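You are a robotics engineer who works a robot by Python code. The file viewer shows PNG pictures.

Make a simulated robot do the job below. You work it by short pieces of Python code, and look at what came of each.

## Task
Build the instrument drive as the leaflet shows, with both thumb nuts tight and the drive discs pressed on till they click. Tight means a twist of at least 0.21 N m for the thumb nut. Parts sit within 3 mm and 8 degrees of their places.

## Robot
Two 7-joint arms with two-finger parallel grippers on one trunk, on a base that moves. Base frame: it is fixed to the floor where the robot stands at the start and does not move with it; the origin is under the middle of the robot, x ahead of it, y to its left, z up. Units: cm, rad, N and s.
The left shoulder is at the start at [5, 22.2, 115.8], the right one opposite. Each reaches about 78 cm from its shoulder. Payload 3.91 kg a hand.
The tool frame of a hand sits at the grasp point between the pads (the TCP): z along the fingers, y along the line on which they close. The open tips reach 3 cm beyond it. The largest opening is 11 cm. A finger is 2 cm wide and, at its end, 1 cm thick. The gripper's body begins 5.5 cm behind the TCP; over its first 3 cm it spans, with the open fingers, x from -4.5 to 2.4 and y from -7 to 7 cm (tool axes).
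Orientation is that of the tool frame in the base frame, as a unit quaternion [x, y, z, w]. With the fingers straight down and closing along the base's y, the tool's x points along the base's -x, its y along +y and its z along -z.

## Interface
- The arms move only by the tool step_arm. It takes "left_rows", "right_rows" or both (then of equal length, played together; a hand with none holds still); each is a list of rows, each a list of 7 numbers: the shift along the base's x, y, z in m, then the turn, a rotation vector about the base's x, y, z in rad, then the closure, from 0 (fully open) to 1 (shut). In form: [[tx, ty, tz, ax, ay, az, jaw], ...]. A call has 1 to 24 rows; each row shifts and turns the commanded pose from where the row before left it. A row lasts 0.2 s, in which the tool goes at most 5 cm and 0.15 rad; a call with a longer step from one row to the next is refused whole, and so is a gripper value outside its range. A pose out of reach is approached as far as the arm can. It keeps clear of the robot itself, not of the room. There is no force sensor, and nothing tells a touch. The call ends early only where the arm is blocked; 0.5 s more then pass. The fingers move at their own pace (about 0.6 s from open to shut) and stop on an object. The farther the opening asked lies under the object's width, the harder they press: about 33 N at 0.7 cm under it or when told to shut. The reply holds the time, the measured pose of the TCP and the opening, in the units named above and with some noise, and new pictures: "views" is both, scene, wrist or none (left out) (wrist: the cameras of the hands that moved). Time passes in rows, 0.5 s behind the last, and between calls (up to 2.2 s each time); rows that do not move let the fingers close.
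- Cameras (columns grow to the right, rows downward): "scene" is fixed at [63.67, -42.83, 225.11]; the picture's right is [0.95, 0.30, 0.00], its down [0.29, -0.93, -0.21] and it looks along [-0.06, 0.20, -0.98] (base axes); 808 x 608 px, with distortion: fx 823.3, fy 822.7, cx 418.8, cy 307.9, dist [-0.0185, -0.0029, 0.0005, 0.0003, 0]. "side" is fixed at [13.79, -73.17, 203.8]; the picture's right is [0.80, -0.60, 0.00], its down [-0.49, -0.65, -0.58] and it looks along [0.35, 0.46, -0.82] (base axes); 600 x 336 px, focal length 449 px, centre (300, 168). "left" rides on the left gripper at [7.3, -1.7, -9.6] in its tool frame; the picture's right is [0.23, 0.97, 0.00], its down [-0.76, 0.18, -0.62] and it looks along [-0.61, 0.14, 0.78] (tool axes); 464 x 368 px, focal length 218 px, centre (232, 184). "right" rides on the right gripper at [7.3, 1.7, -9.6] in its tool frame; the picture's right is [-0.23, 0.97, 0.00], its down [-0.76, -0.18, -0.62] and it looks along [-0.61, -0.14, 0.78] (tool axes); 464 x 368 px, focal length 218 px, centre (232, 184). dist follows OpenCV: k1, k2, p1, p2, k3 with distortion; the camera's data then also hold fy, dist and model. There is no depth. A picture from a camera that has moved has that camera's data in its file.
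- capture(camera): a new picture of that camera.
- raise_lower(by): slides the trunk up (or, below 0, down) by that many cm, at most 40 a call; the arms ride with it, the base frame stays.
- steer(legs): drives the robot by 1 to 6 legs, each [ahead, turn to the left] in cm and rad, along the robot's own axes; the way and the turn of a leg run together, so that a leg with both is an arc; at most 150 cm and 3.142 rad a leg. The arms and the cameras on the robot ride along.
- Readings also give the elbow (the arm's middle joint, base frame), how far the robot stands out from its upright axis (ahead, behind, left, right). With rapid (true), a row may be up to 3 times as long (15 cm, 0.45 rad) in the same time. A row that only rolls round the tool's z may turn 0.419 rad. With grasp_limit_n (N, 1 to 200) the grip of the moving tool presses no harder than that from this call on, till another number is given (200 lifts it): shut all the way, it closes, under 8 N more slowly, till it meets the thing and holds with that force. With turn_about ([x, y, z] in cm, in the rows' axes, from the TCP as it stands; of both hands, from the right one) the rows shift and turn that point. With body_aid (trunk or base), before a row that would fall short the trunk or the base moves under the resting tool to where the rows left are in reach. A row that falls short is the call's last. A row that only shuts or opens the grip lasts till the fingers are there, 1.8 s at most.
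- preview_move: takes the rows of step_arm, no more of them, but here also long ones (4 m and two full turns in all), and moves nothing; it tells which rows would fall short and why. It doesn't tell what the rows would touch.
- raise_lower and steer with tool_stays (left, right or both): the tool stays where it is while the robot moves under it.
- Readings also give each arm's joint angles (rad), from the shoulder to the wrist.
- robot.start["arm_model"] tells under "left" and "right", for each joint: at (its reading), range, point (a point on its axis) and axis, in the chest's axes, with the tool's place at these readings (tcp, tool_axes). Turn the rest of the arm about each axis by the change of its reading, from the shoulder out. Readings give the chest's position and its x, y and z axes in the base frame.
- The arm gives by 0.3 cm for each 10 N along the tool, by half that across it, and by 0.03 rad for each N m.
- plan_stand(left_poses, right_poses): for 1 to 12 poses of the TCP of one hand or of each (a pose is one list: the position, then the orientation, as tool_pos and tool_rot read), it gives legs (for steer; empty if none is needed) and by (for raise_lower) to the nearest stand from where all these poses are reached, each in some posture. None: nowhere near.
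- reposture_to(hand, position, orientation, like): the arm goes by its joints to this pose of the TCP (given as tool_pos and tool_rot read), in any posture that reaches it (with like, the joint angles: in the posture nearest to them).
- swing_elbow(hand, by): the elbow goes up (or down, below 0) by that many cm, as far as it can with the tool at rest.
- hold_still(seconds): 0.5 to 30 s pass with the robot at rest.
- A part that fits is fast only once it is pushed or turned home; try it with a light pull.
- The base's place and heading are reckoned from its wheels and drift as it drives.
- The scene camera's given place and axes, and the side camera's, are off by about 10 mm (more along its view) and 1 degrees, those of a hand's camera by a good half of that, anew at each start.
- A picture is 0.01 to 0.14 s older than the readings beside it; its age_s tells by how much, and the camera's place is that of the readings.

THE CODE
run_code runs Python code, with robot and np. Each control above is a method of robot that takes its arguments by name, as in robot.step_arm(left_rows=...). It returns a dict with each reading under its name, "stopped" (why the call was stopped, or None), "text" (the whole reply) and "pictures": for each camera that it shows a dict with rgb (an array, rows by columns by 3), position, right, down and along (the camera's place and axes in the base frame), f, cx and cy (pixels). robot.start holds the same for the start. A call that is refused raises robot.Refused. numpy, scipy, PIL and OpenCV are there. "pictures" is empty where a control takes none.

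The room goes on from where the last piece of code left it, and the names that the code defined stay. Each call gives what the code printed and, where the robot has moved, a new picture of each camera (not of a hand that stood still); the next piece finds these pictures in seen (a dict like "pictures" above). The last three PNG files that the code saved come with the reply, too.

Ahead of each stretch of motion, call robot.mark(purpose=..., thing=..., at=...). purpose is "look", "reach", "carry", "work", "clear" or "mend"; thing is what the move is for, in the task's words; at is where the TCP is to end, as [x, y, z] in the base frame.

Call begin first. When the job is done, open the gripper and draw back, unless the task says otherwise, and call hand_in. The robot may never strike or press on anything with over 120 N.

Request:
begin()

```text
The code runs in /workdir/runs/start0.
time_s: 0.0
left_tool_pos: [40.36, -1.43, 120.05]
left_tool_rot: [-0.001, 1.0, -0.001, -0.001]
left_finger_gap: 10.98
left_joint angles: [2.037, 0.134, -1.403, 1.333, -1.155, 1.881, -1.836]
left_elbow: [31.38, 24.11, 129.41]
right_tool_pos: [35.36, -30.35, 116.9]
right_tool_rot: [-0.001, 1.0, -0.001, 0.0]
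right_finger_gap: 11.0
right_joint angles: [-0.199, 2.241, 0.531, 1.901, -0.867, 1.581, -2.557]
right_elbow: [10.58, -44.97, 134.58]
trunk travel left (down, up): [-40.0, 8.2]
robot x, y, heading: [-0.15, -0.32, -0.003]
stands out: [44.8, 29.3, 30.6, 52.4]
chest position: [0.02, 0.0, 115.78]
chest axes: [[1.0, 0.0, 0.0], [0.0, 1.0, 0.0], [0.0, 0.0, 1.0]]
at 0 s; pictures: scene, right, left, side
```

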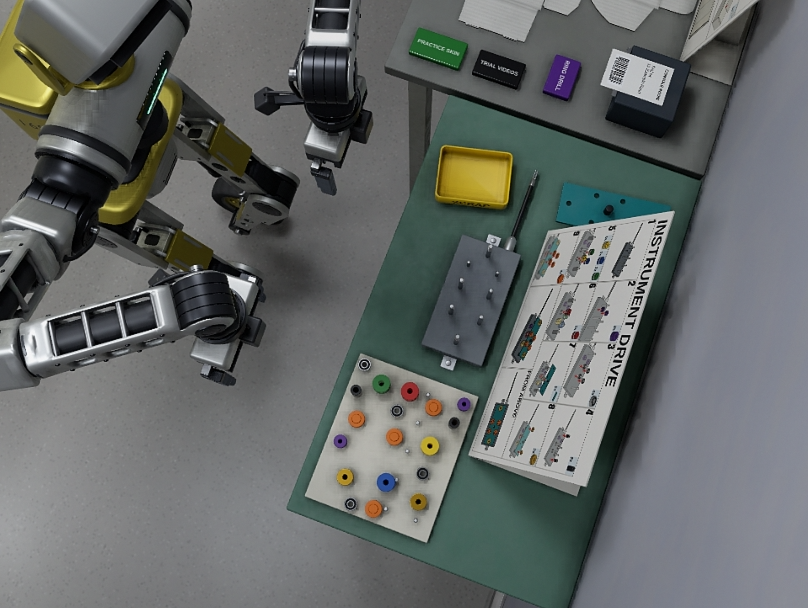

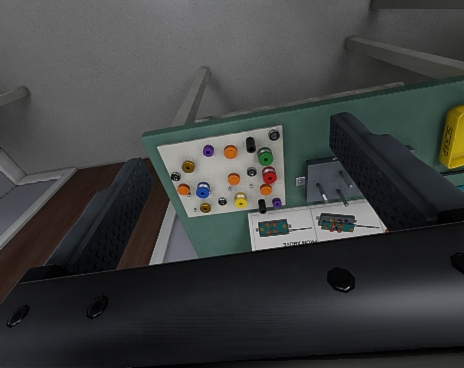

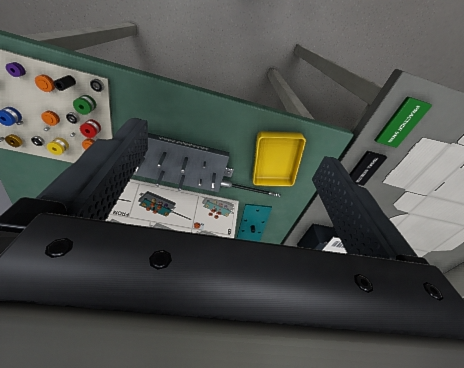

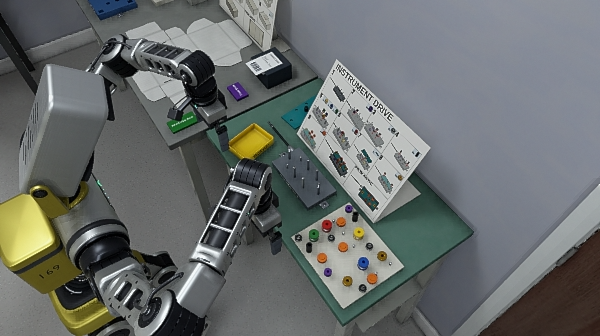

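```python
from PIL import Image
import cv2, os
print(os.getcwd())
print(robot.start.keys())
for k,v in robot.start.items():
    if k!='pictures': print(k, v)
for k,v in robot.start['pictures'].items():
    print(k, {a:b for a,b in v.items() if a!='rgb'})
def crop(img, box, s, name, rot=0):
    x0,y0,x1,y1=box
    im=Image.fromarray(img[y0:y1,x0:x1]).resize((int((x1-x0)*s),int((y1-y0)*s)),Image.LANCZOS)
    if rot: im=im.rotate(rot,expand=True,resample=Image.BICUBIC)
    im.save(name)
sc=robot.start['pictures']['scene']['rgb']
crop(sc,(460,200,690,500),5,'leaf.png',90)
crop(sc,(290,340,490,550),5,'mat.png')
crop(sc,(410,130,690,390),4,'base.png')
```

```text
/workdir/runs/start0
dict_keys(['stopped', 'text', 'time_s', 'left_tool_pos', 'left_tool_rot', 'left_finger_gap', 'left_joint angles', 'left_elbow', 'right_tool_pos', 'right_tool_rot', 'right_finger_gap', 'right_joint angles', 'right_elbow', 'trunk travel left (down, up)', 'robot x, y, heading', 'stands out', 'chest position', 'chest axes', 'pictures', 'arm_model'])
stopped None
text time_s: 0.0
left_tool_pos: [40.36, -1.43, 120.05]
left_tool_rot: [-0.001, 1.0, -0.001, -0.001]
left_finger_gap: 10.98
left_joint angles: [2.037, 0.134, -1.403, 1.333, -1.155, 1.881, -1.836]
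left_elbow: [31.38, 24.11, 129.41]
right_tool_pos: [35.36, -30.35, 116.9]
right_tool_rot: [-0.001, 1.0, -0.001, 0.0]
right_finger_gap: 11.0
right_joint angles: [-0.199, 2.241, 0.531, 1.901, -0.867, 1.581, -2.557]
right_elbow: [10.58, -44.97, 134.58]
trunk travel left (down, up): [-40.0, 8.2]
robot x, y, heading: [-0.15, -0.32, -0.003]
stands out: [44.8, 29.3, 30.6, 52.4]
chest position: [0.02, 0.0, 115.78]
chest axes: [[1.0, 0.0, 0.0], [0.0, 1.0, 0.0], [0.0, 0.0, 1.0]]
time_s 0.0
left_tool_pos [40.36, -1.43, 120.05]
left_tool_rot [-0.001, 1.0, -0.001, -0.001]
left_finger_gap 10.98
left_joint angles [2.037, 0.134, -1.403, 1.333, -1.155, 1.881, -1.836]
left_elbow [31.38, 24.11, 129.41]
right_tool_pos [35.36, -30.35, 116.9]
right_tool_rot [-0.001, 1.0, -0.001, 0.0]
right_finger_gap 11.0
right_joint angles [-0.199, 2.241, 0.531, 1.901, -0.867, 1.581, -2.557]
right_elbow [10.58, -44.97, 134.58]
trunk travel left (down, up) [-40.0, 8.2]
robot x, y, heading [-0.15, -0.32, -0.003]
stands out [44.8, 29.3, 30.6, 52.4]
chest position [0.02, 0.0, 115.78]
chest axes [[1.0, 0.0, 0.0], [0.0, 1.0, 0.0], [0.0, 0.0, 1.0]]
arm_model {'left': {'at': [2.03715, 0.13491, -1.40394, 1.33396, -1.15506, 1.88234, -1.83644], 'range': [[-1.15192, 2.96706], [-0.40143, 2.56563], [-2.56563, 2.56563], [0.03491, 2.51327], [-2.86234, 2.86234], [-2.00713, 2.00713], [-3.00197, 3.00197]], 'point': [[5.0, 15.78, 0.0], [5.0, 22.22, 0.0], [12.9, 23.42, 3.98], [31.43, 24.27, 13.68], [35.43, 16.53, 17.27], [40.33, -1.46, 23.28], [40.33, -1.46, 17.78]], 'axis': [[0.0, -1.0, 0.0], [-0.4497, 0.0, 0.8932], [-0.8851, -0.1344, -0.4456], [0.4634, -0.1646, -0.8707], [-0.2501, 0.9184, -0.3067], [0.9648, 0.2628, 0.0], [0.0, 0.0002, 1.0]], 'slides': [False, False, False, False, False, False, False], 'tcp': [40.33, -1.46, 4.28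], 'tool_axes': [[-1.0, -0.0004, 0.0], [-0.0004, 1.0, -0.0002], [0.0, -0.0002, -1.0]]}, 'right': {'at': [-0.19827, 2.24083, 0.53128, 1.90136, -0.86725, 1.58057, -2.55708], 'range': [[-1.15192, 2.96706], [-0.40143, 2.56563], [-2.56563, 2.56563], [0.03491, 2.51327], [-2.86234, 2.86234], [-2.00713, 2.00713], [-3.00197, 3.00197]], 'point': [[5.0, -15.78, 0.0], [5.0, -22.22, 0.0], [6.09, -29.22, 5.44], [10.49, -44.92, 18.56], [19.0, -41.11, 19.95], [35.33, -30.3, 20.14], [35.33, -30.3, 14.64]], 'axis': [[0.0, -1.0, 0.0], [-0.9804, 0.0, 0.1969], [0.1223, -0.7838, 0.6088], [-0.3637, 0.5354, 0.7623], [0.8337, 0.5521, 0.0101], [-0.5521, 0.8338, -0.0004], [0.0004, -0.0002, -1.0]], 'slides': [False, False, False, False, False, False, False], 'tcp': [35.34, -30.3, 1.14], 'tool_axes': [[-1.0, -0.0003, -0.0004], [-0.0003, 1.0, -0.0002], [0.0004, -0.0002, -1.0]]}}
scene {'position': array([ 63.67, -42.83, 225.11]), 'right': array([0.9549, 0.2968, 0.    ]), 'down': array([ 0.2899, -0.9327, -0.2146]), 'along': array([-0.0637,  0.205 , -0.9767]), 'f': 823.3, 'cx': 418.8, 'cy': 307.9, 'fy': 822.7, 'dist': array([-0.0185, -0.0029,  0.0005,  0.0003,  0.    ]), 'model': 'radial', 'age_s': 0.017}
right {'position': array([ 28.06, -28.6 , 126.65]), 'right': array([2.276e-01, 9.737e-01, 4.000e-04]), 'down': array([ 0.7617, -0.1782,  0.623 ]), 'along': array([ 0.6067, -0.1414, -0.7823]), 'f': 218.0, 'cx': 232.0, 'cy': 184.0, 'age_s': 0.027}
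left {'position': array([ 32.97,  -3.13, 129.55]), 'right': array([-2.292e-01,  9.734e-01, -7.000e-04]), 'down': array([0.7614, 0.1797, 0.6228]), 'along': array([ 0.6064,  0.1422, -0.7824]), 'f': 218.0, 'cx': 232.0, 'cy': 184.0, 'age_s': 0.019}
side {'position': array([ 13.79, -73.17, 203.8 ]), 'right': array([ 0.7998, -0.6003,  0.    ]), 'down': array([-0.4899, -0.6527, -0.5779]), 'along': array([ 0.3469,  0.4622, -0.8161]), 'f': 449.1, 'cx': 300.0, 'cy': 168.0, 'age_s': 0.015}
at 0 s; pictures: leaf.png, mat.png, base.png
```

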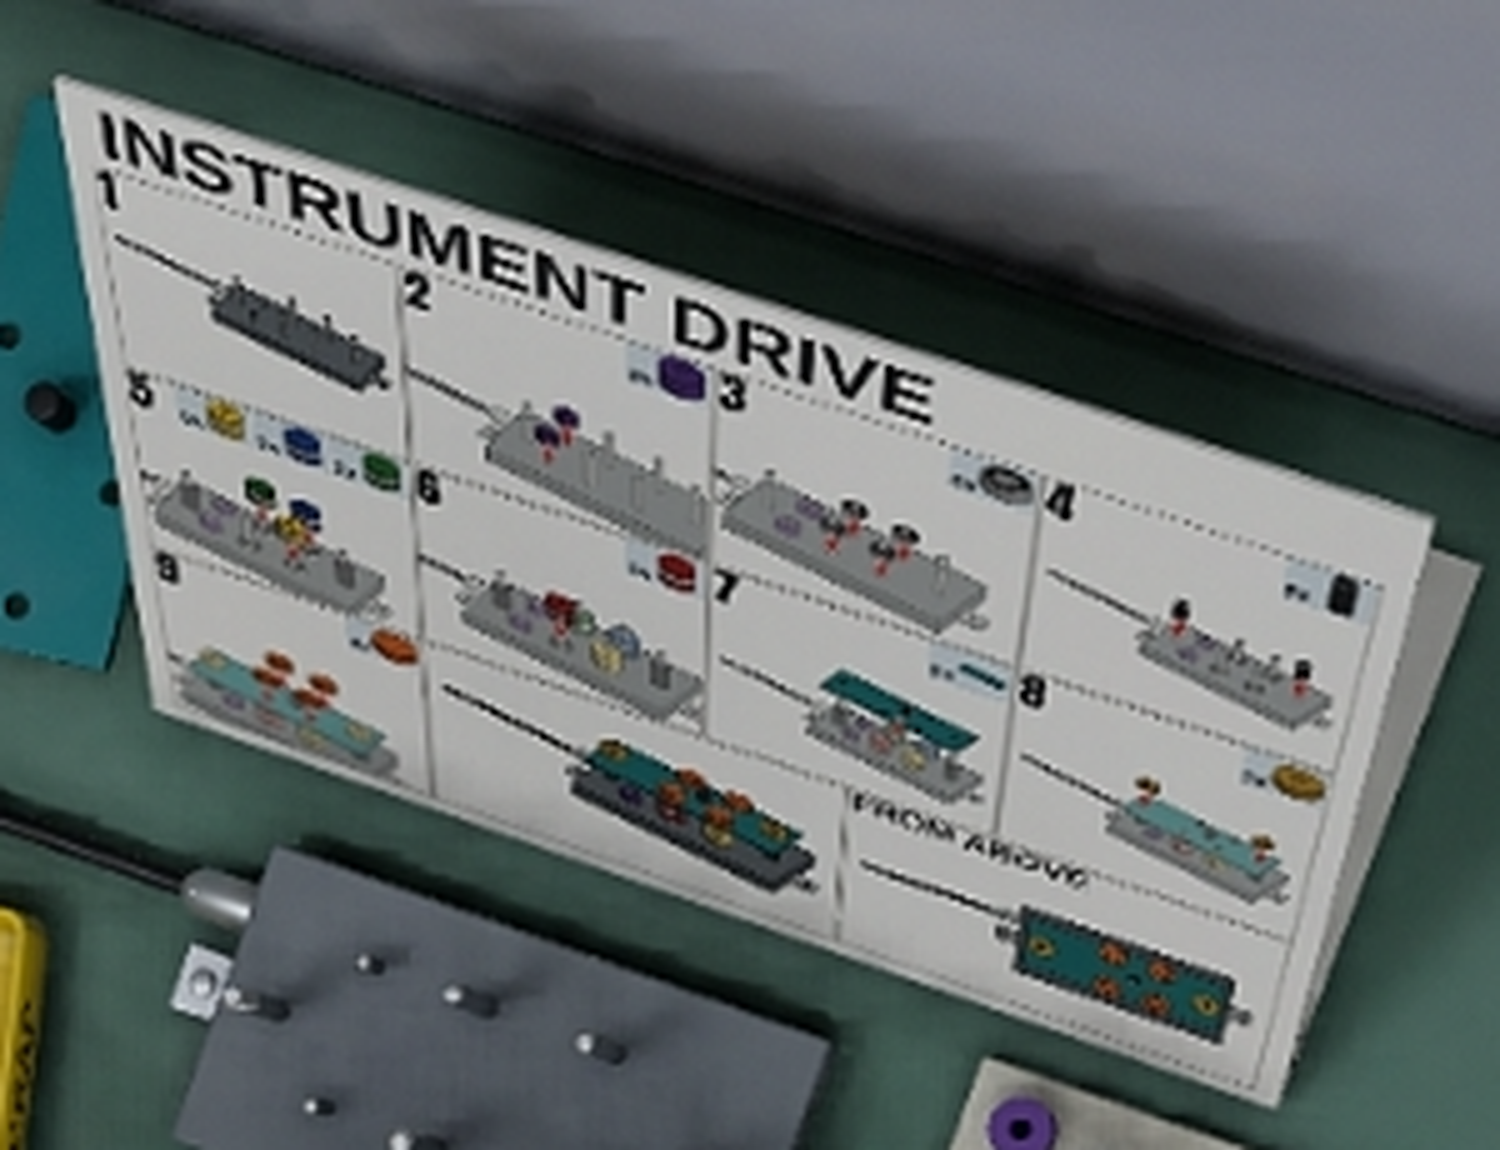

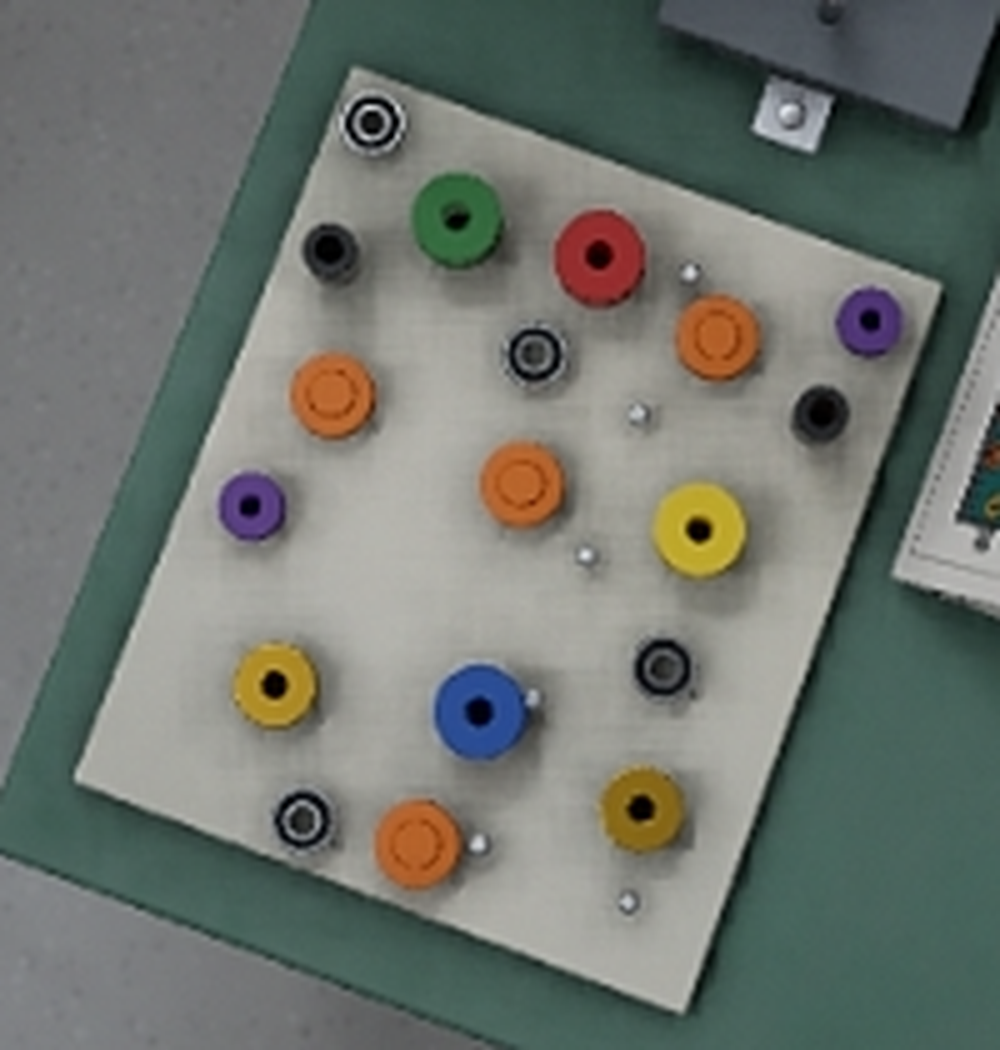

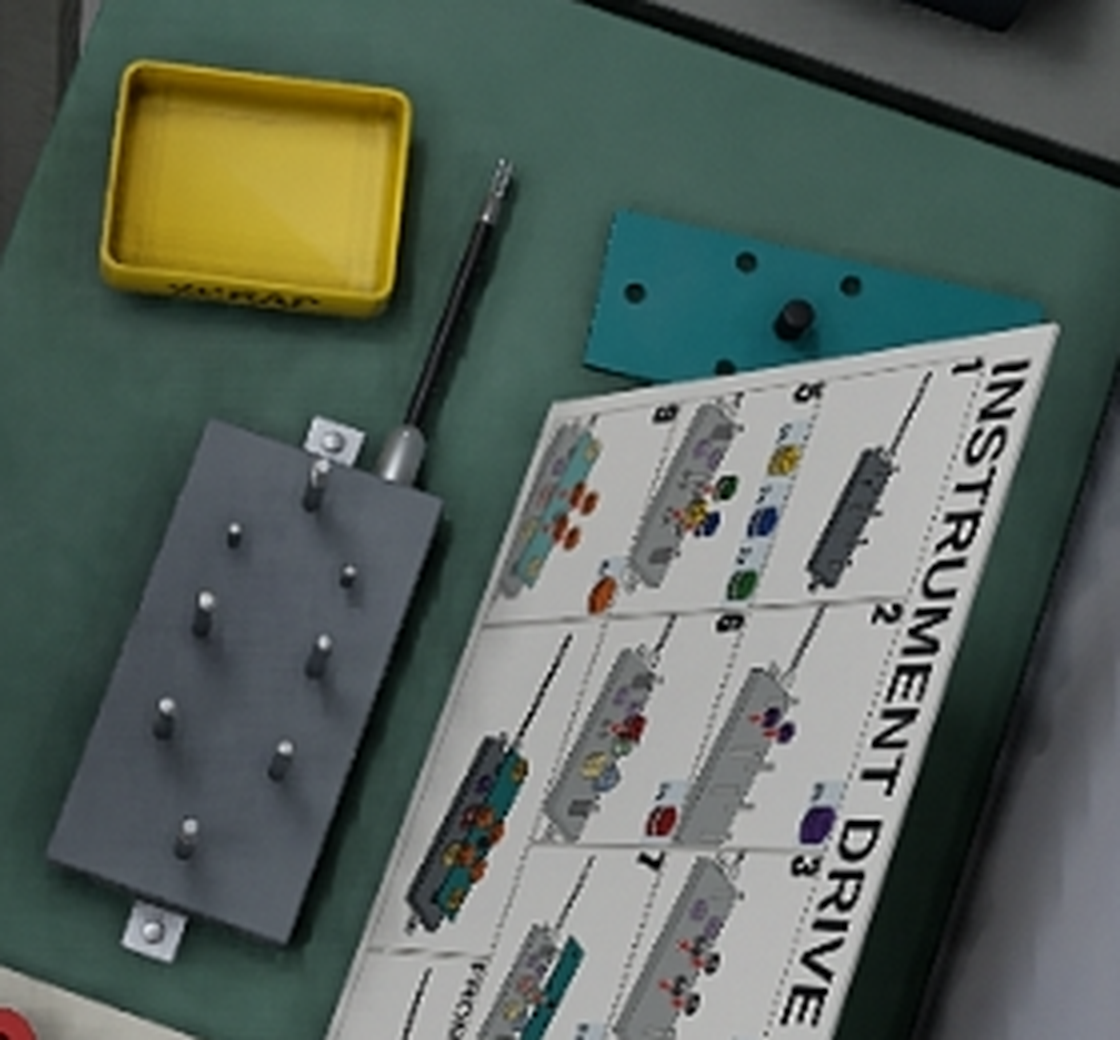

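```python
def avgcap(cam,n=8):
    ims=[]
    for i in range(n):
        r=robot.capture(camera=cam)
        p=r['pictures'][cam]; ims.append(p['rgb'].astype(float))
    p=dict(p); p['rgb']=np.clip(np.mean(ims,0)+.5,0,255).astype(np.uint8)
    p['std']=np.std(ims,0).mean()
    return p,r
S0,r=avgcap('scene',10); print(S0['std'], r['time_s'])
D0,r=avgcap('side',10); print(D0['std'], r['time_s'])
L0,r=avgcap('left',6); R0,r=avgcap('right',6)
print(r['text'])
# rectify leaflet
def warp(img,src,W,H,name):
    M=cv2.getPerspectiveTransform(np.float32(src),np.float32([[0,0],[W,0],[W,H],[0,H]]))
    o=cv2.warpPerspective(img,M,(W,H),flags=cv2.INTER_LANCZOS4)
    Image.fromarray(o).save(name); return o
o=warp(S0['rgb'],[[674.5,210.5],[586,487],[469,456],[548,230]],1800,1300,'leaf.png')
crop(D0['rgb'],(280,50,440,230),8,'side_leaf.png')
crop(D0['rgb'],(260,130,420,320),7,'side_mat.png')
```

```text
Traceback (most recent call last):
  File "code2", line 10, in <module>
    S0,r=avgcap('scene',10); print(S0['std'], r['time_s'])
                                              ~^^^^^^^^^^
KeyError: 'time_s'
at 0 s; pictures: none, as the robot has not moved
```

```python
print(r.keys(), r['text'], S0['std'])
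D0,r=avgcap('side',10); print(D0['std'])
L0,r=avgcap('left',6); R0,r=avgcap('right',6)
print(r['text'])
def warp(img,src,W,H,name):
    M=cv2.getPerspectiveTransform(np.float32(src),np.float32([[0,0],[W,0],[W,H],[0,H]]))
    o=cv2.warpPerspective(img,M,(W,H),flags=cv2.INTER_LANCZOS4)
    Image.fromarray(o).save(name); return o
o=warp(S0['rgb'],[[674.5,210.5],[586,487],[469,456],[548,230]],1800,1300,'leaf.png')
crop(D0['rgb'],(280,50,440,230),8,'side_leaf.png')
crop(D0['rgb'],(260,130,420,320),7,'side_mat.png')
```

```text
dict_keys(['stopped', 'text', 'taken', 'pictures']) taken 0.705472120277874
0.7047992296803339
taken
at 0 s; pictures: leaf.png, side_leaf.png, side_mat.png
```

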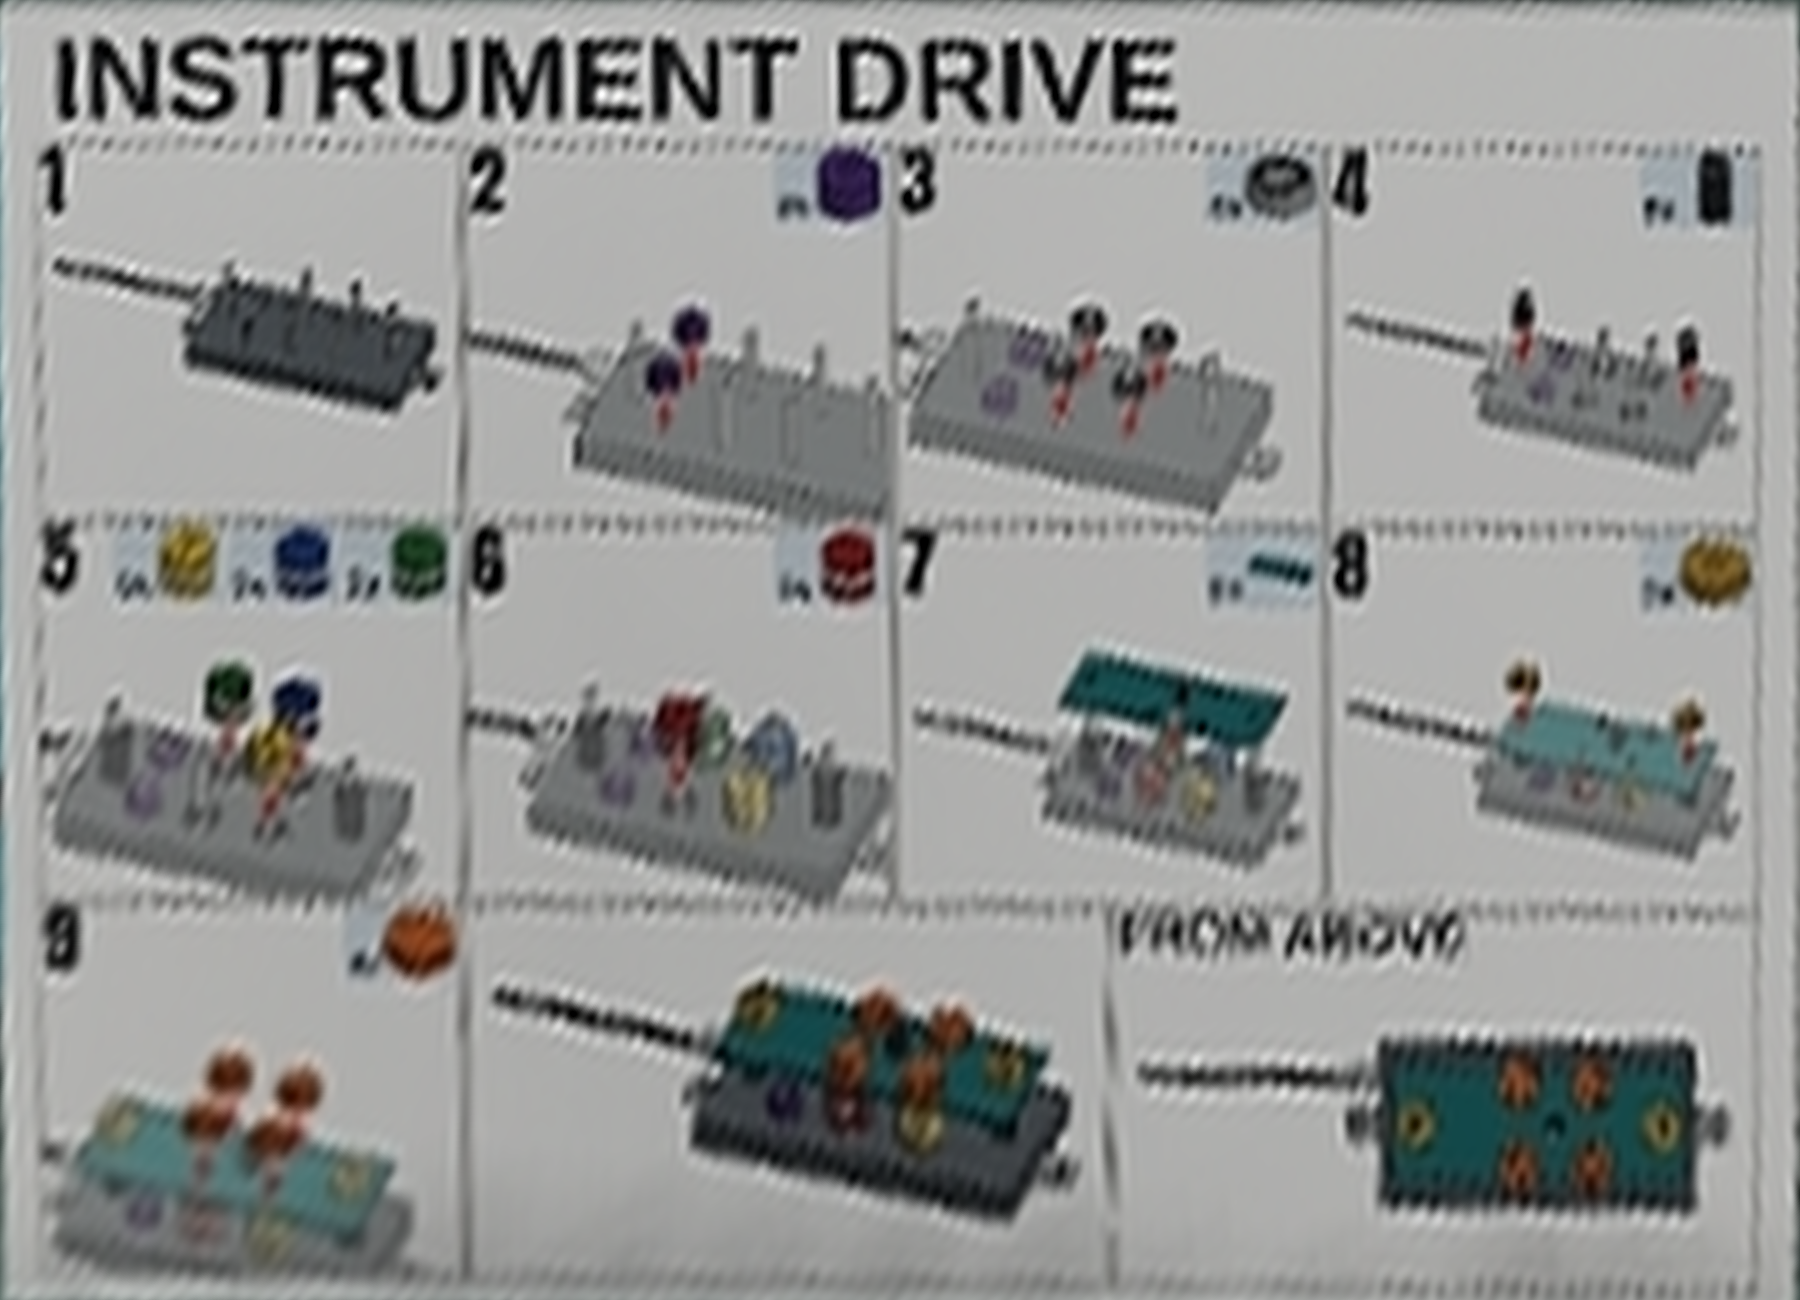

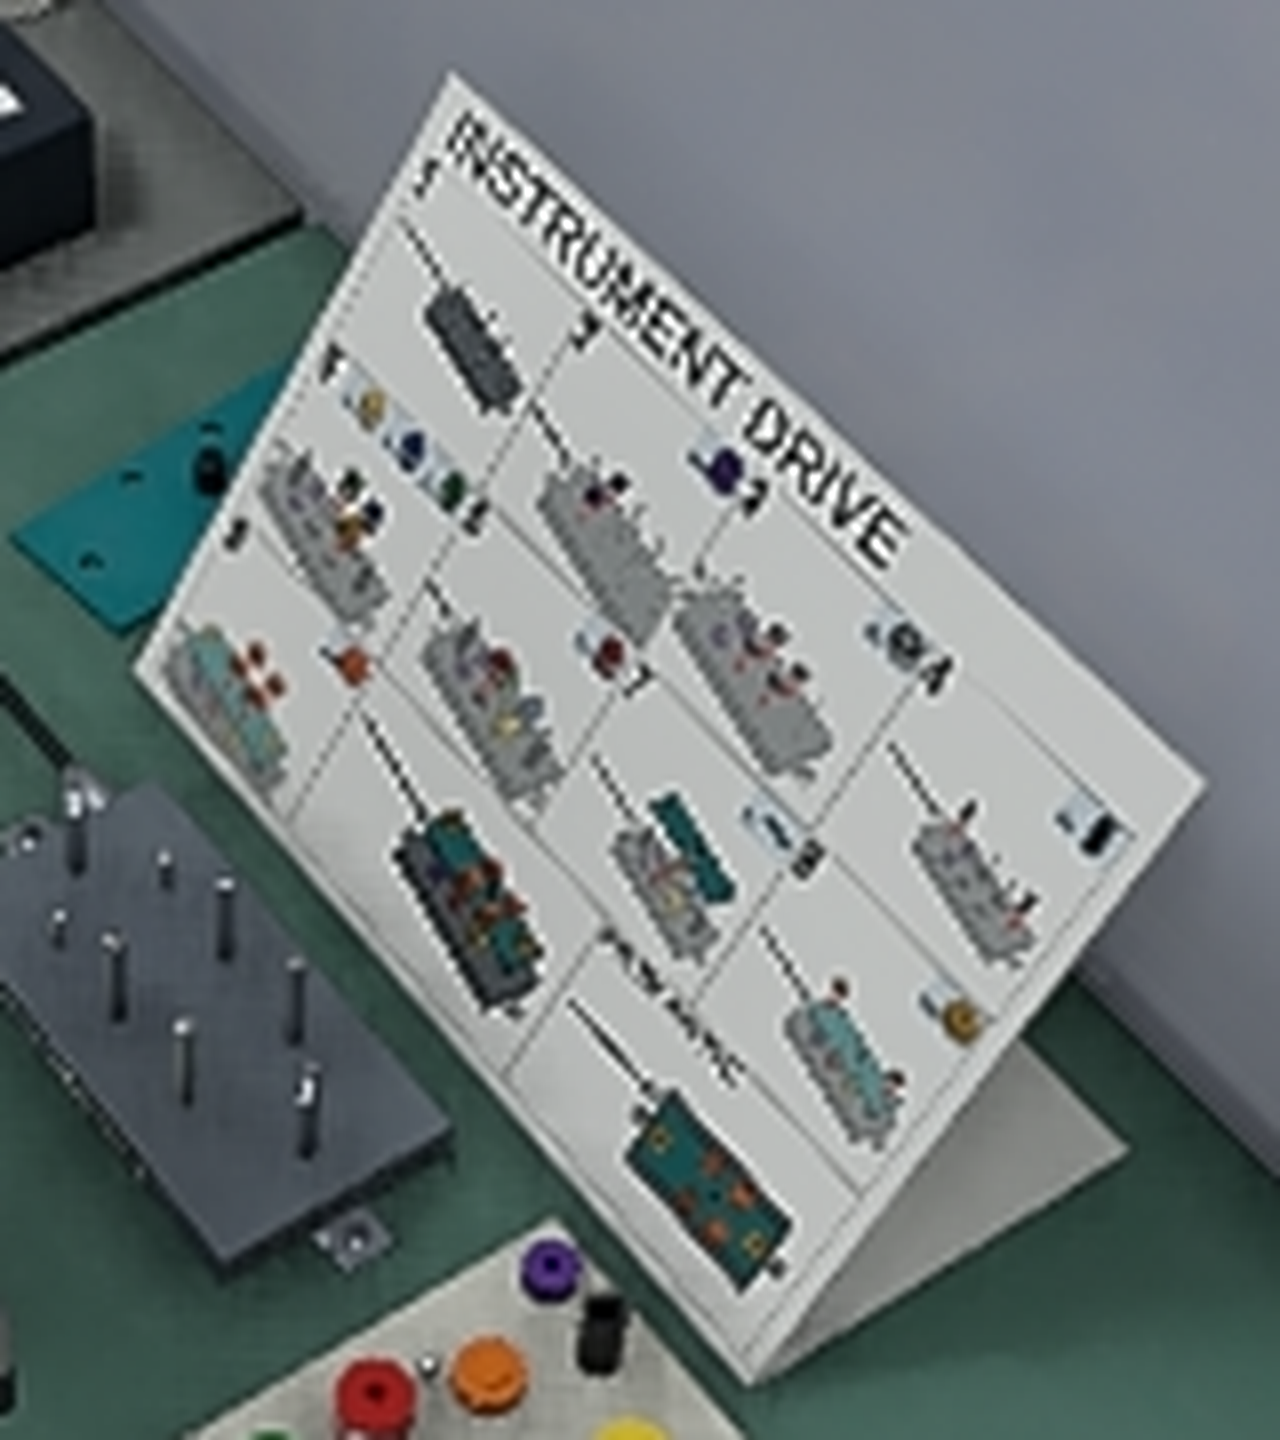

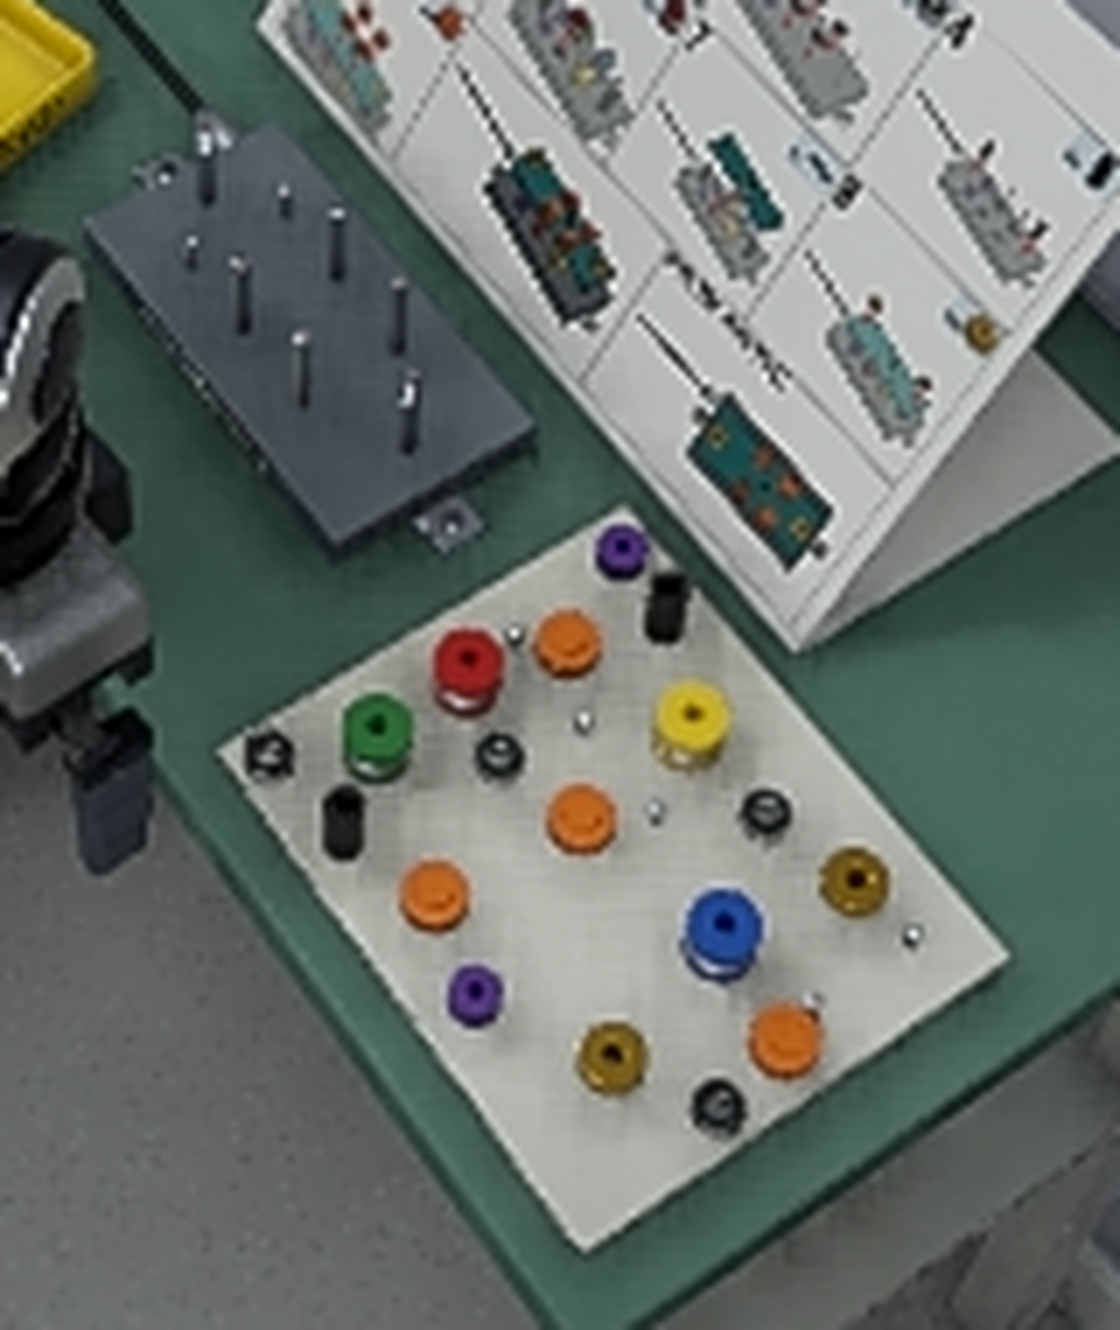

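```python
from scipy.spatial.transform import Rotation as Rot
from scipy.optimize import least_squares
np.set_printoptions(precision=3,suppress=True,linewidth=160)
def camR(p):
    R=np.array([p['right'],p['down'],p['along']],float)
    u,s,vt=np.linalg.svd(R); return u@vt
def proj(p,X):
    X=np.atleast_2d(np.array(X,float))
    c=(X-np.array(p['position']))@camR(p).T
    x=c[:,0]/c[:,2]; y=c[:,1]/c[:,2]
    if 'dist' in p:
        k1,k2,p1,p2,k3=p['dist']; r2=x*x+y*y
        g=1+k1*r2+k2*r2**2+k3*r2**3
        x,y=x*g+2*p1*x*y+p2*(r2+2*x*x), y*g+p1*(r2+2*y*y)+2*p2*x*y
    return np.c_[p['f']*x+p['cx'], p.get('fy',p['f'])*y+p['cy']]
def ray(p,uv):
    x=(uv[0]-p['cx'])/p['f']; y=(uv[1]-p['cy'])/p.get('fy',p['f'])
    if 'dist' in p:
        K=np.eye(3); q=cv2.undistortPoints(np.array([[[x,y]]],float),K,np.array(p['dist'],float))[0,0]; x,y=q
    d=camR(p).T@np.array([x,y,1]); return np.array(p['position'],float), d/np.linalg.norm(d)
def onz(p,uv,z):
    o,d=ray(p,uv); return o+d*(z-o[2])/d[2]
def tri(obs):
    A=np.zeros((3,3)); b=np.zeros(3)
    for p,uv in obs:
        o,d=ray(p,uv); M=np.eye(3)-np.outer(d,d); A+=M; b+=M@o
    X=np.linalg.solve(A,b)
    return X,[np.round(proj(p,X)[0]-uv,1) for p,uv in obs]
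def sm(x,y): return np.array([290+x/5,340+y/5])
def sb(x,y): return np.array([410+x/4,130+y/4])
def dm(x,y): return np.array([260+x/7,130+y/7])
def dl(x,y): return np.array([280+x/8,50+y/8])
pts={'mat_nl':(sm(351,66),dm(216,750)),'mat_fl':(sm(942,285),dm(625,505)),'mat_fr':(sm(686,1015),dm(1010,957)),'mat_nr':(sm(74,779),dm(585,1252)),
'green':(sm(457,217),dm(376,724)),'red':(sm(599,256),dm(468,658)),'yellow':(sm(699,529),dm(693,713)),'blue':(sm(479,711),dm(724,923)),
'pur1':(sm(870,319),dm(623,546)),'pur2':(sm(250,506),dm(475,991)),'nut1':(sm(274,685),dm(612,1055)),'nut2':(sm(641,808),dm(856,879)),
'sp1':(sm(329,248),dm(344,797)),'sp2':(sm(821,412),dm(668,583)),
'base_nl':(sb(212,420),dm(85,222)),'base_fl':(sb(442,497),dm(275,122)),'base_fr':(sb(289,941),dm(536,425)),'base_nr':(sb(48,855),dm(335,545)),
'studL':(sb(321,467),dm(207,135)),'studR':(sb(190,824),dm(410,378)),'shNL':(sb(206,598),dm(238,261)),'shFL':(sb(324,641),dm(337,214)),'shNR':(sb(167,705),dm(300,338)),'shFR':(sb(285,747),dm(399,284)),
'pinN':(sb(235,528),dm(191,240)),'pinF':(sb(349,570),dm(284,188)),
'leaf_tl':((674.5,210.5),dl(452,70)),'leaf_tr':((586,487),dl(1208,782)),'leaf_br':((469,456),dl(752,1385)),'leaf_bl':((548,230),dl(133,668))}
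for k,(a,b) in pts.items():
    print(k,*tri([(S0,a),(D0,b)]))
crop(R0['rgb'],(130,110,400,260),6,'r.png',180)
crop(L0['rgb'],(0,40,330,260),5,'l.png',180)
```

```text
mat_nl [ 47.279 -24.068  84.993] [array([0. , 0.1]), array([-0.1, -0. ])]
mat_fl [ 68.826 -25.197  84.734] [array([-0. , -0.2]), array([0.1, 0. ])]
mat_fr [ 67.512 -50.657  84.742] [array([-0.2, -0.9]), array([0.5, 0.2])]
mat_nr [ 45.968 -49.538  85.37 ] [array([-0. , -0.2]), array([0.1, 0. ])]
green [ 52.537 -28.179  87.57 ] [array([-0.1, -0.2]), array([0.1, 0.1])]
red [ 57.486 -28.028  87.51 ] [array([-0. , -0.1]), array([0.1, 0. ])]
yellow [ 63.313 -35.629  87.532] [array([-0.1, -0.4]), array([0.2, 0.1])]
blue [ 58.163 -43.373  87.642] [array([-0.1, -0.6]), array([0.3, 0.1])]
pur1 [ 66.8   -27.21   86.035] [array([0., 0.]), array([-0., -0.])]
pur2 [ 48.828 -39.319  86.56 ] [array([-0.1, -0.3]), array([0.2, 0.1])]
nut1 [ 51.421 -44.601  86.66 ] [array([-0.1, -0.5]), array([0.3, 0.1])]
nut2 [ 64.155 -44.789  86.338] [array([-0.1, -0.5]), array([0.3, 0.1])]
sp1 [ 48.955 -30.611  89.273] [array([-0. , -0.2]), array([0.1, 0. ])]
sp2 [ 66.014 -30.825  88.671] [array([-0.2, -0.6]), array([0.3, 0.1])]
base_nl [58.188  1.263 85.709] [array([0.2, 0.6]), array([-0.3, -0.1])]
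base_fl [68.902  0.922 85.396] [array([0.3, 0.9]), array([-0.5, -0.2])]
base_fr [ 67.927 -19.953  85.584] [array([0.1, 0.2]), array([-0.1, -0. ])]
base_nr [ 57.005 -19.472  85.629] [array([0.1, 0.3]), array([-0.2, -0.1])]
studL [63.481 -1.057 90.691] [array([0.4, 1.4]), array([-0.7, -0.3])]
studR [ 62.492 -17.449  91.329] [array([0.1, 0.3]), array([-0.2, -0.1])]
shNL [60.36  -7.956 91.083] [array([0.1, 0.3]), array([-0.2, -0.1])]
shFL [65.645 -8.162 90.506] [array([0.2, 0.6]), array([-0.3, -0.1])]
shNR [ 60.115 -12.823  91.008] [array([0.1, 0.2]), array([-0.1, -0.1])]
shFR [ 65.333 -13.081  90.914] [array([0.1, 0.4]), array([-0.2, -0.1])]
pinN [60.626 -3.827 87.905] [array([0.2, 0.7]), array([-0.4, -0.2])]
pinF [65.8   -4.108 87.943] [array([0.1, 0.3]), array([-0.1, -0.1])]
leaf_tl [ 87.873   6.704 109.548] [array([0.1, 0.3]), array([-0.1, -0. ])]
leaf_tr [ 85.368 -35.723 110.016] [array([-0.3, -1.1]), array([0.6, 0.2])]
leaf_br [ 70.11  -35.145  84.513] [array([-0.1, -0.4]), array([0.2, 0.1])]
leaf_bl [72.427  7.15  84.105] [array([0.3, 0.9]), array([-0.4, -0.2])]
at 0 s; pictures: r.png, l.png
```

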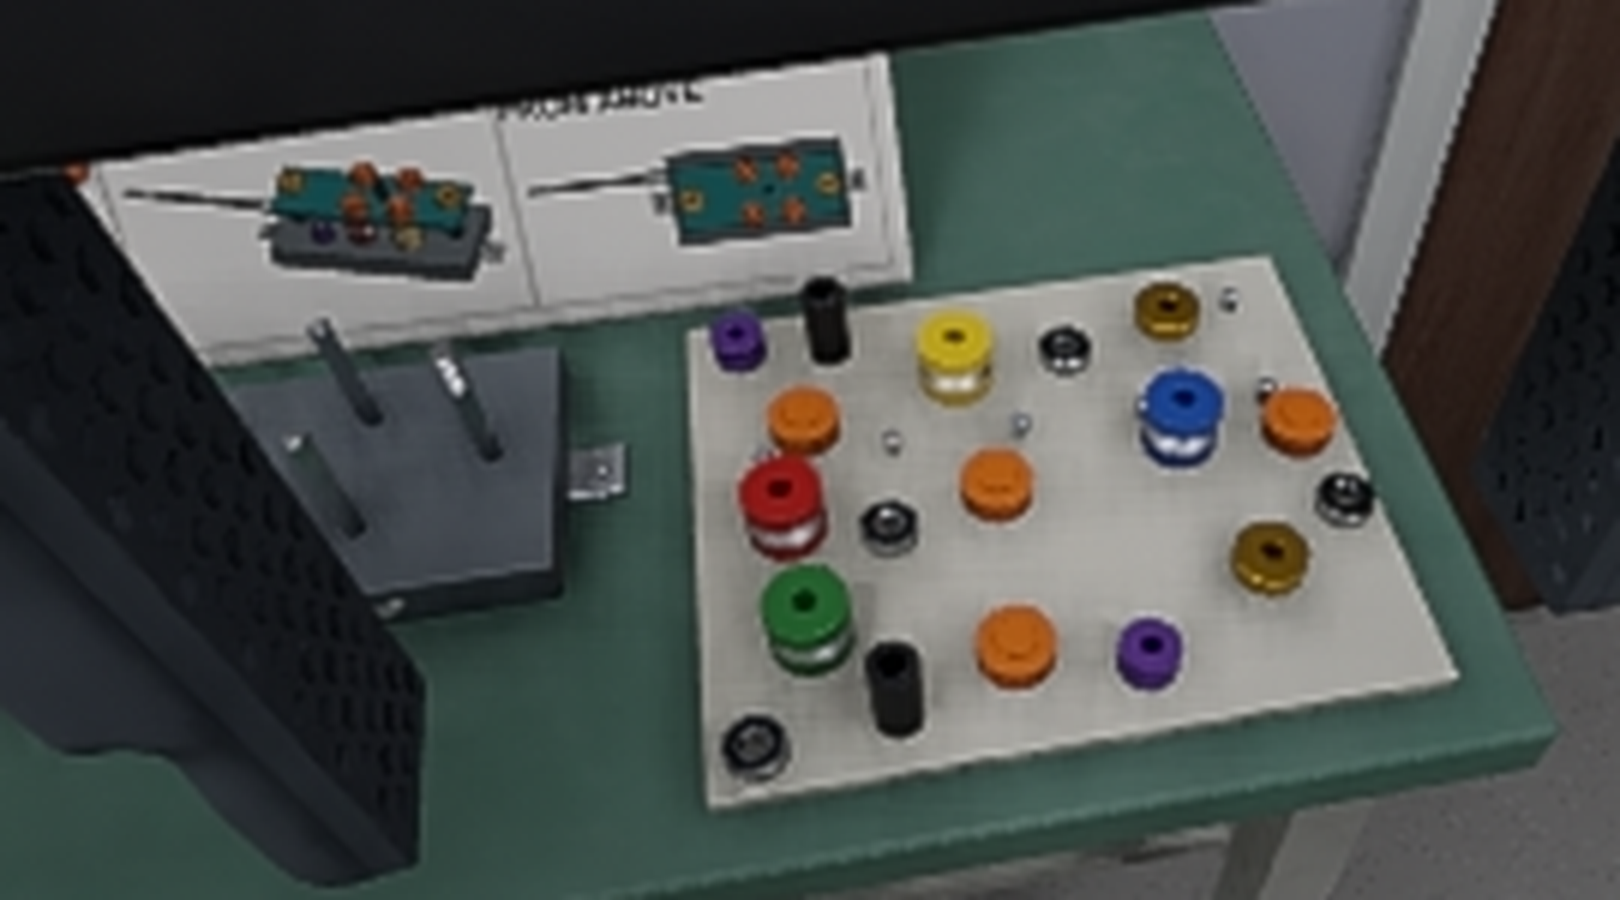

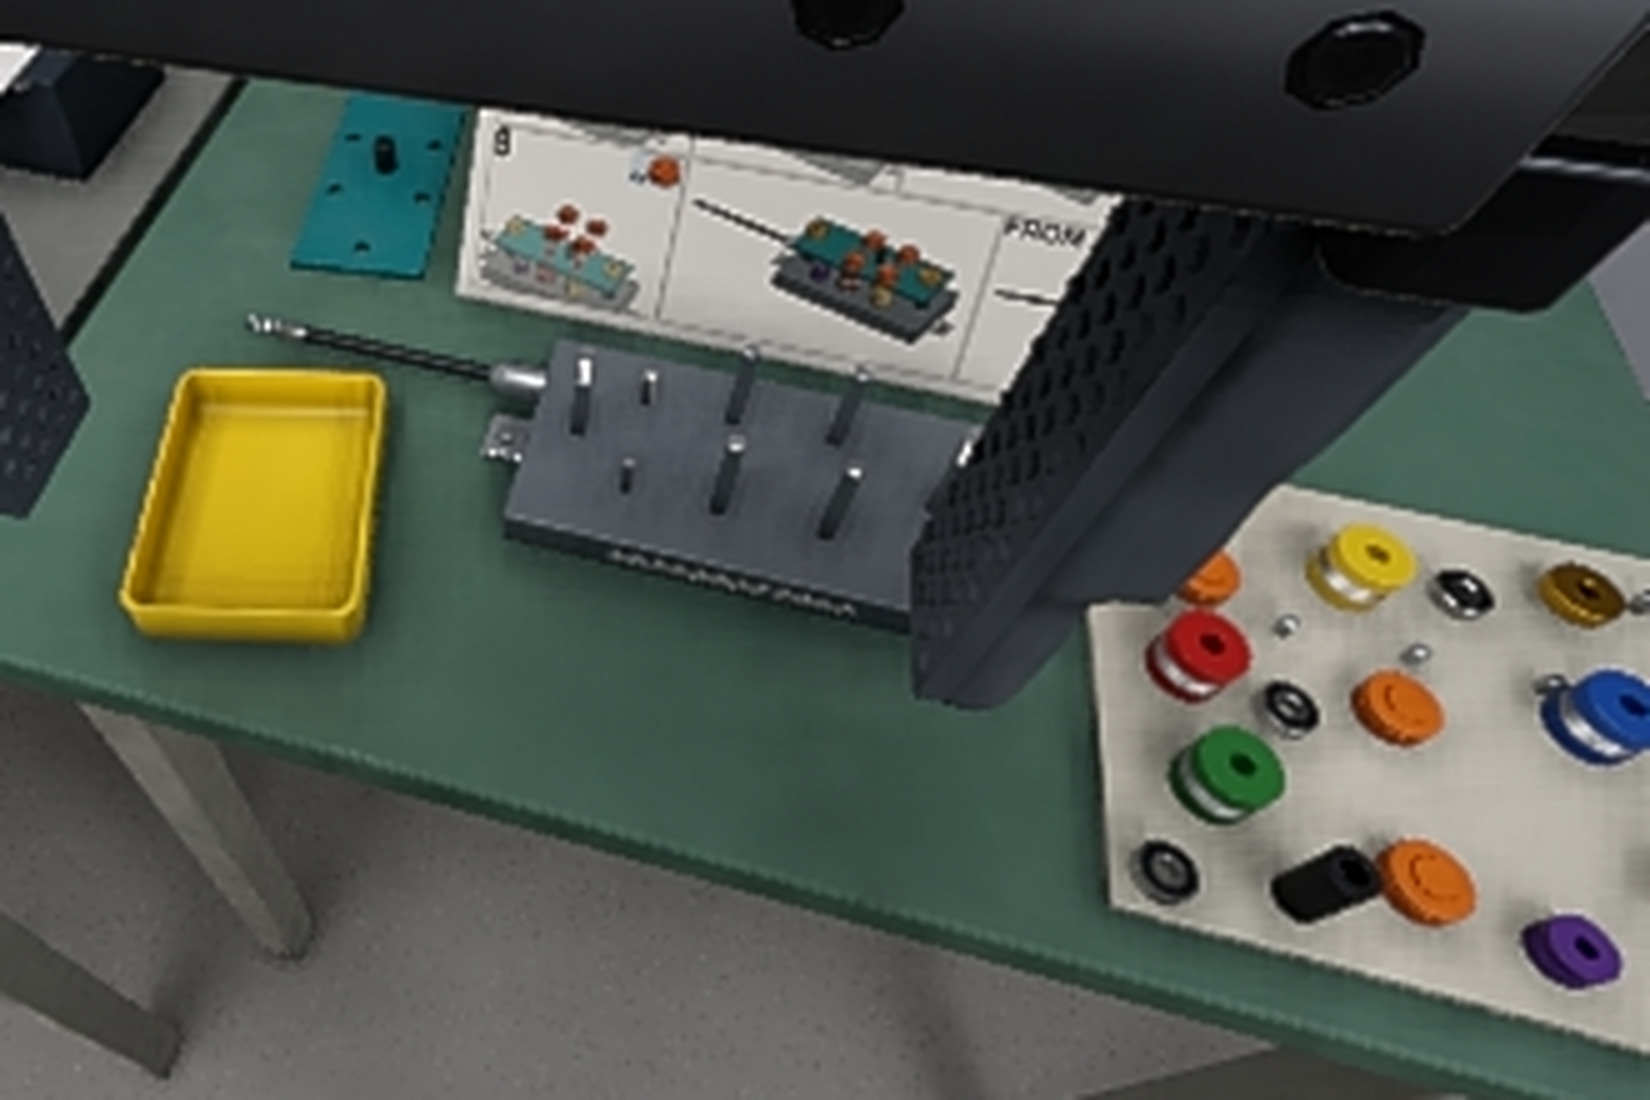

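```python
print('legs', onz(R0,(205,67),0), onz(R0,(350,42),0), onz(L0,(272,69),0), onz(L0,(298,46),0), onz(L0,(135,28),0))
print('table corners', onz(S0,(287.5,508),84.2), onz(S0,(449,96),84.2), onz(S0,(701,180),84.2), 'grey', onz(S0,(384,69),84.2), onz(S0,(418,205),0))
print('wheels', onz(S0,(297,190),10), onz(S0,(280,170),10), onz(S0,(235,230),10), onz(S0,(265,290),10))
for n,uv in dict(h1=sb(635,293),h2=sb(746,262),h3=sb(850,286),h4=sb(724,369),c1=sb(621,209),c2=sb(584,366),c3=sb(1045,302)).items(): print(n,onz(S0,uv,84.7))
print('knob',tri([(S0,sb(795,315)),(D0,dl(210,462))]))
crop(S0['rgb'],(0,0,400,420),3,'rob.png')
crop(D0['rgb'],(0,20,300,336),4,'rob2.png')
def Q(yaw):
    return (Rot.from_euler('z',yaw)*Rot.from_quat([0,1,0,0])).as_quat()
def P(x,y,z,yaw): return [x,y,z]+list(Q(yaw))
rp=[P(66.8,-27,88,0),P(48,-25,88,0),P(53,-48,88,0),P(64,-45,88,0),P(63.5,-1,94,0),P(66,-4,89,0),P(66,-4,99,0),P(49,-30,98,0)]
lp=[P(82,12,89,-1.57),P(82,12,98,-1.57),P(63,-10,95,-3.1)]
print(robot.plan_stand(right_poses=rp)['text'])
print(robot.plan_stand(left_poses=lp)['text'])
print(robot.plan_stand(left_poses=lp,right_poses=rp)['text'])
```

```text
legs [ 47.309 -47.471   0.   ] [52.98  24.898  0.   ] [51.935 23.222  0.   ] [39.022 32.441  0.   ] [ 50.219 -47.397   0.   ]
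table corners [ 43.726 -52.36   84.2  ] [47.852 26.986 84.2  ] [96.423 24.756 84.2  ] grey [34.614 28.653 84.2  ] [39.755 33.338  0.   ]
wheels [ 7.562 24.216 10.   ] [ 1.107 28.385 10.   ] [-4.862  8.244 10.   ] [ 8.664 -5.254 10.   ]
h1 [74.535 13.053 84.7  ]
h2 [78.934 15.969 84.7  ]
h3 [83.696 16.261 84.7  ]
h4 [79.266 10.773 84.7  ]
c1 [72.894 16.739 84.7  ]
c2 [73.246  9.043 84.7  ]
c3 [92.273 18.146 84.7  ]
knob (array([81.664, 13.776, 85.388]), [array([0.3, 0.8]), array([-0.4, -0.2])])
legs: [[15.0, 0.0], [0.0, 0.262]]
by: 0.0
legs: [[22.5, 0.0], [0.0, -0.524]]
by: 0.0
legs: None
by: None
at 0 s; pictures: scene, side, rob.png, rob2.png
```

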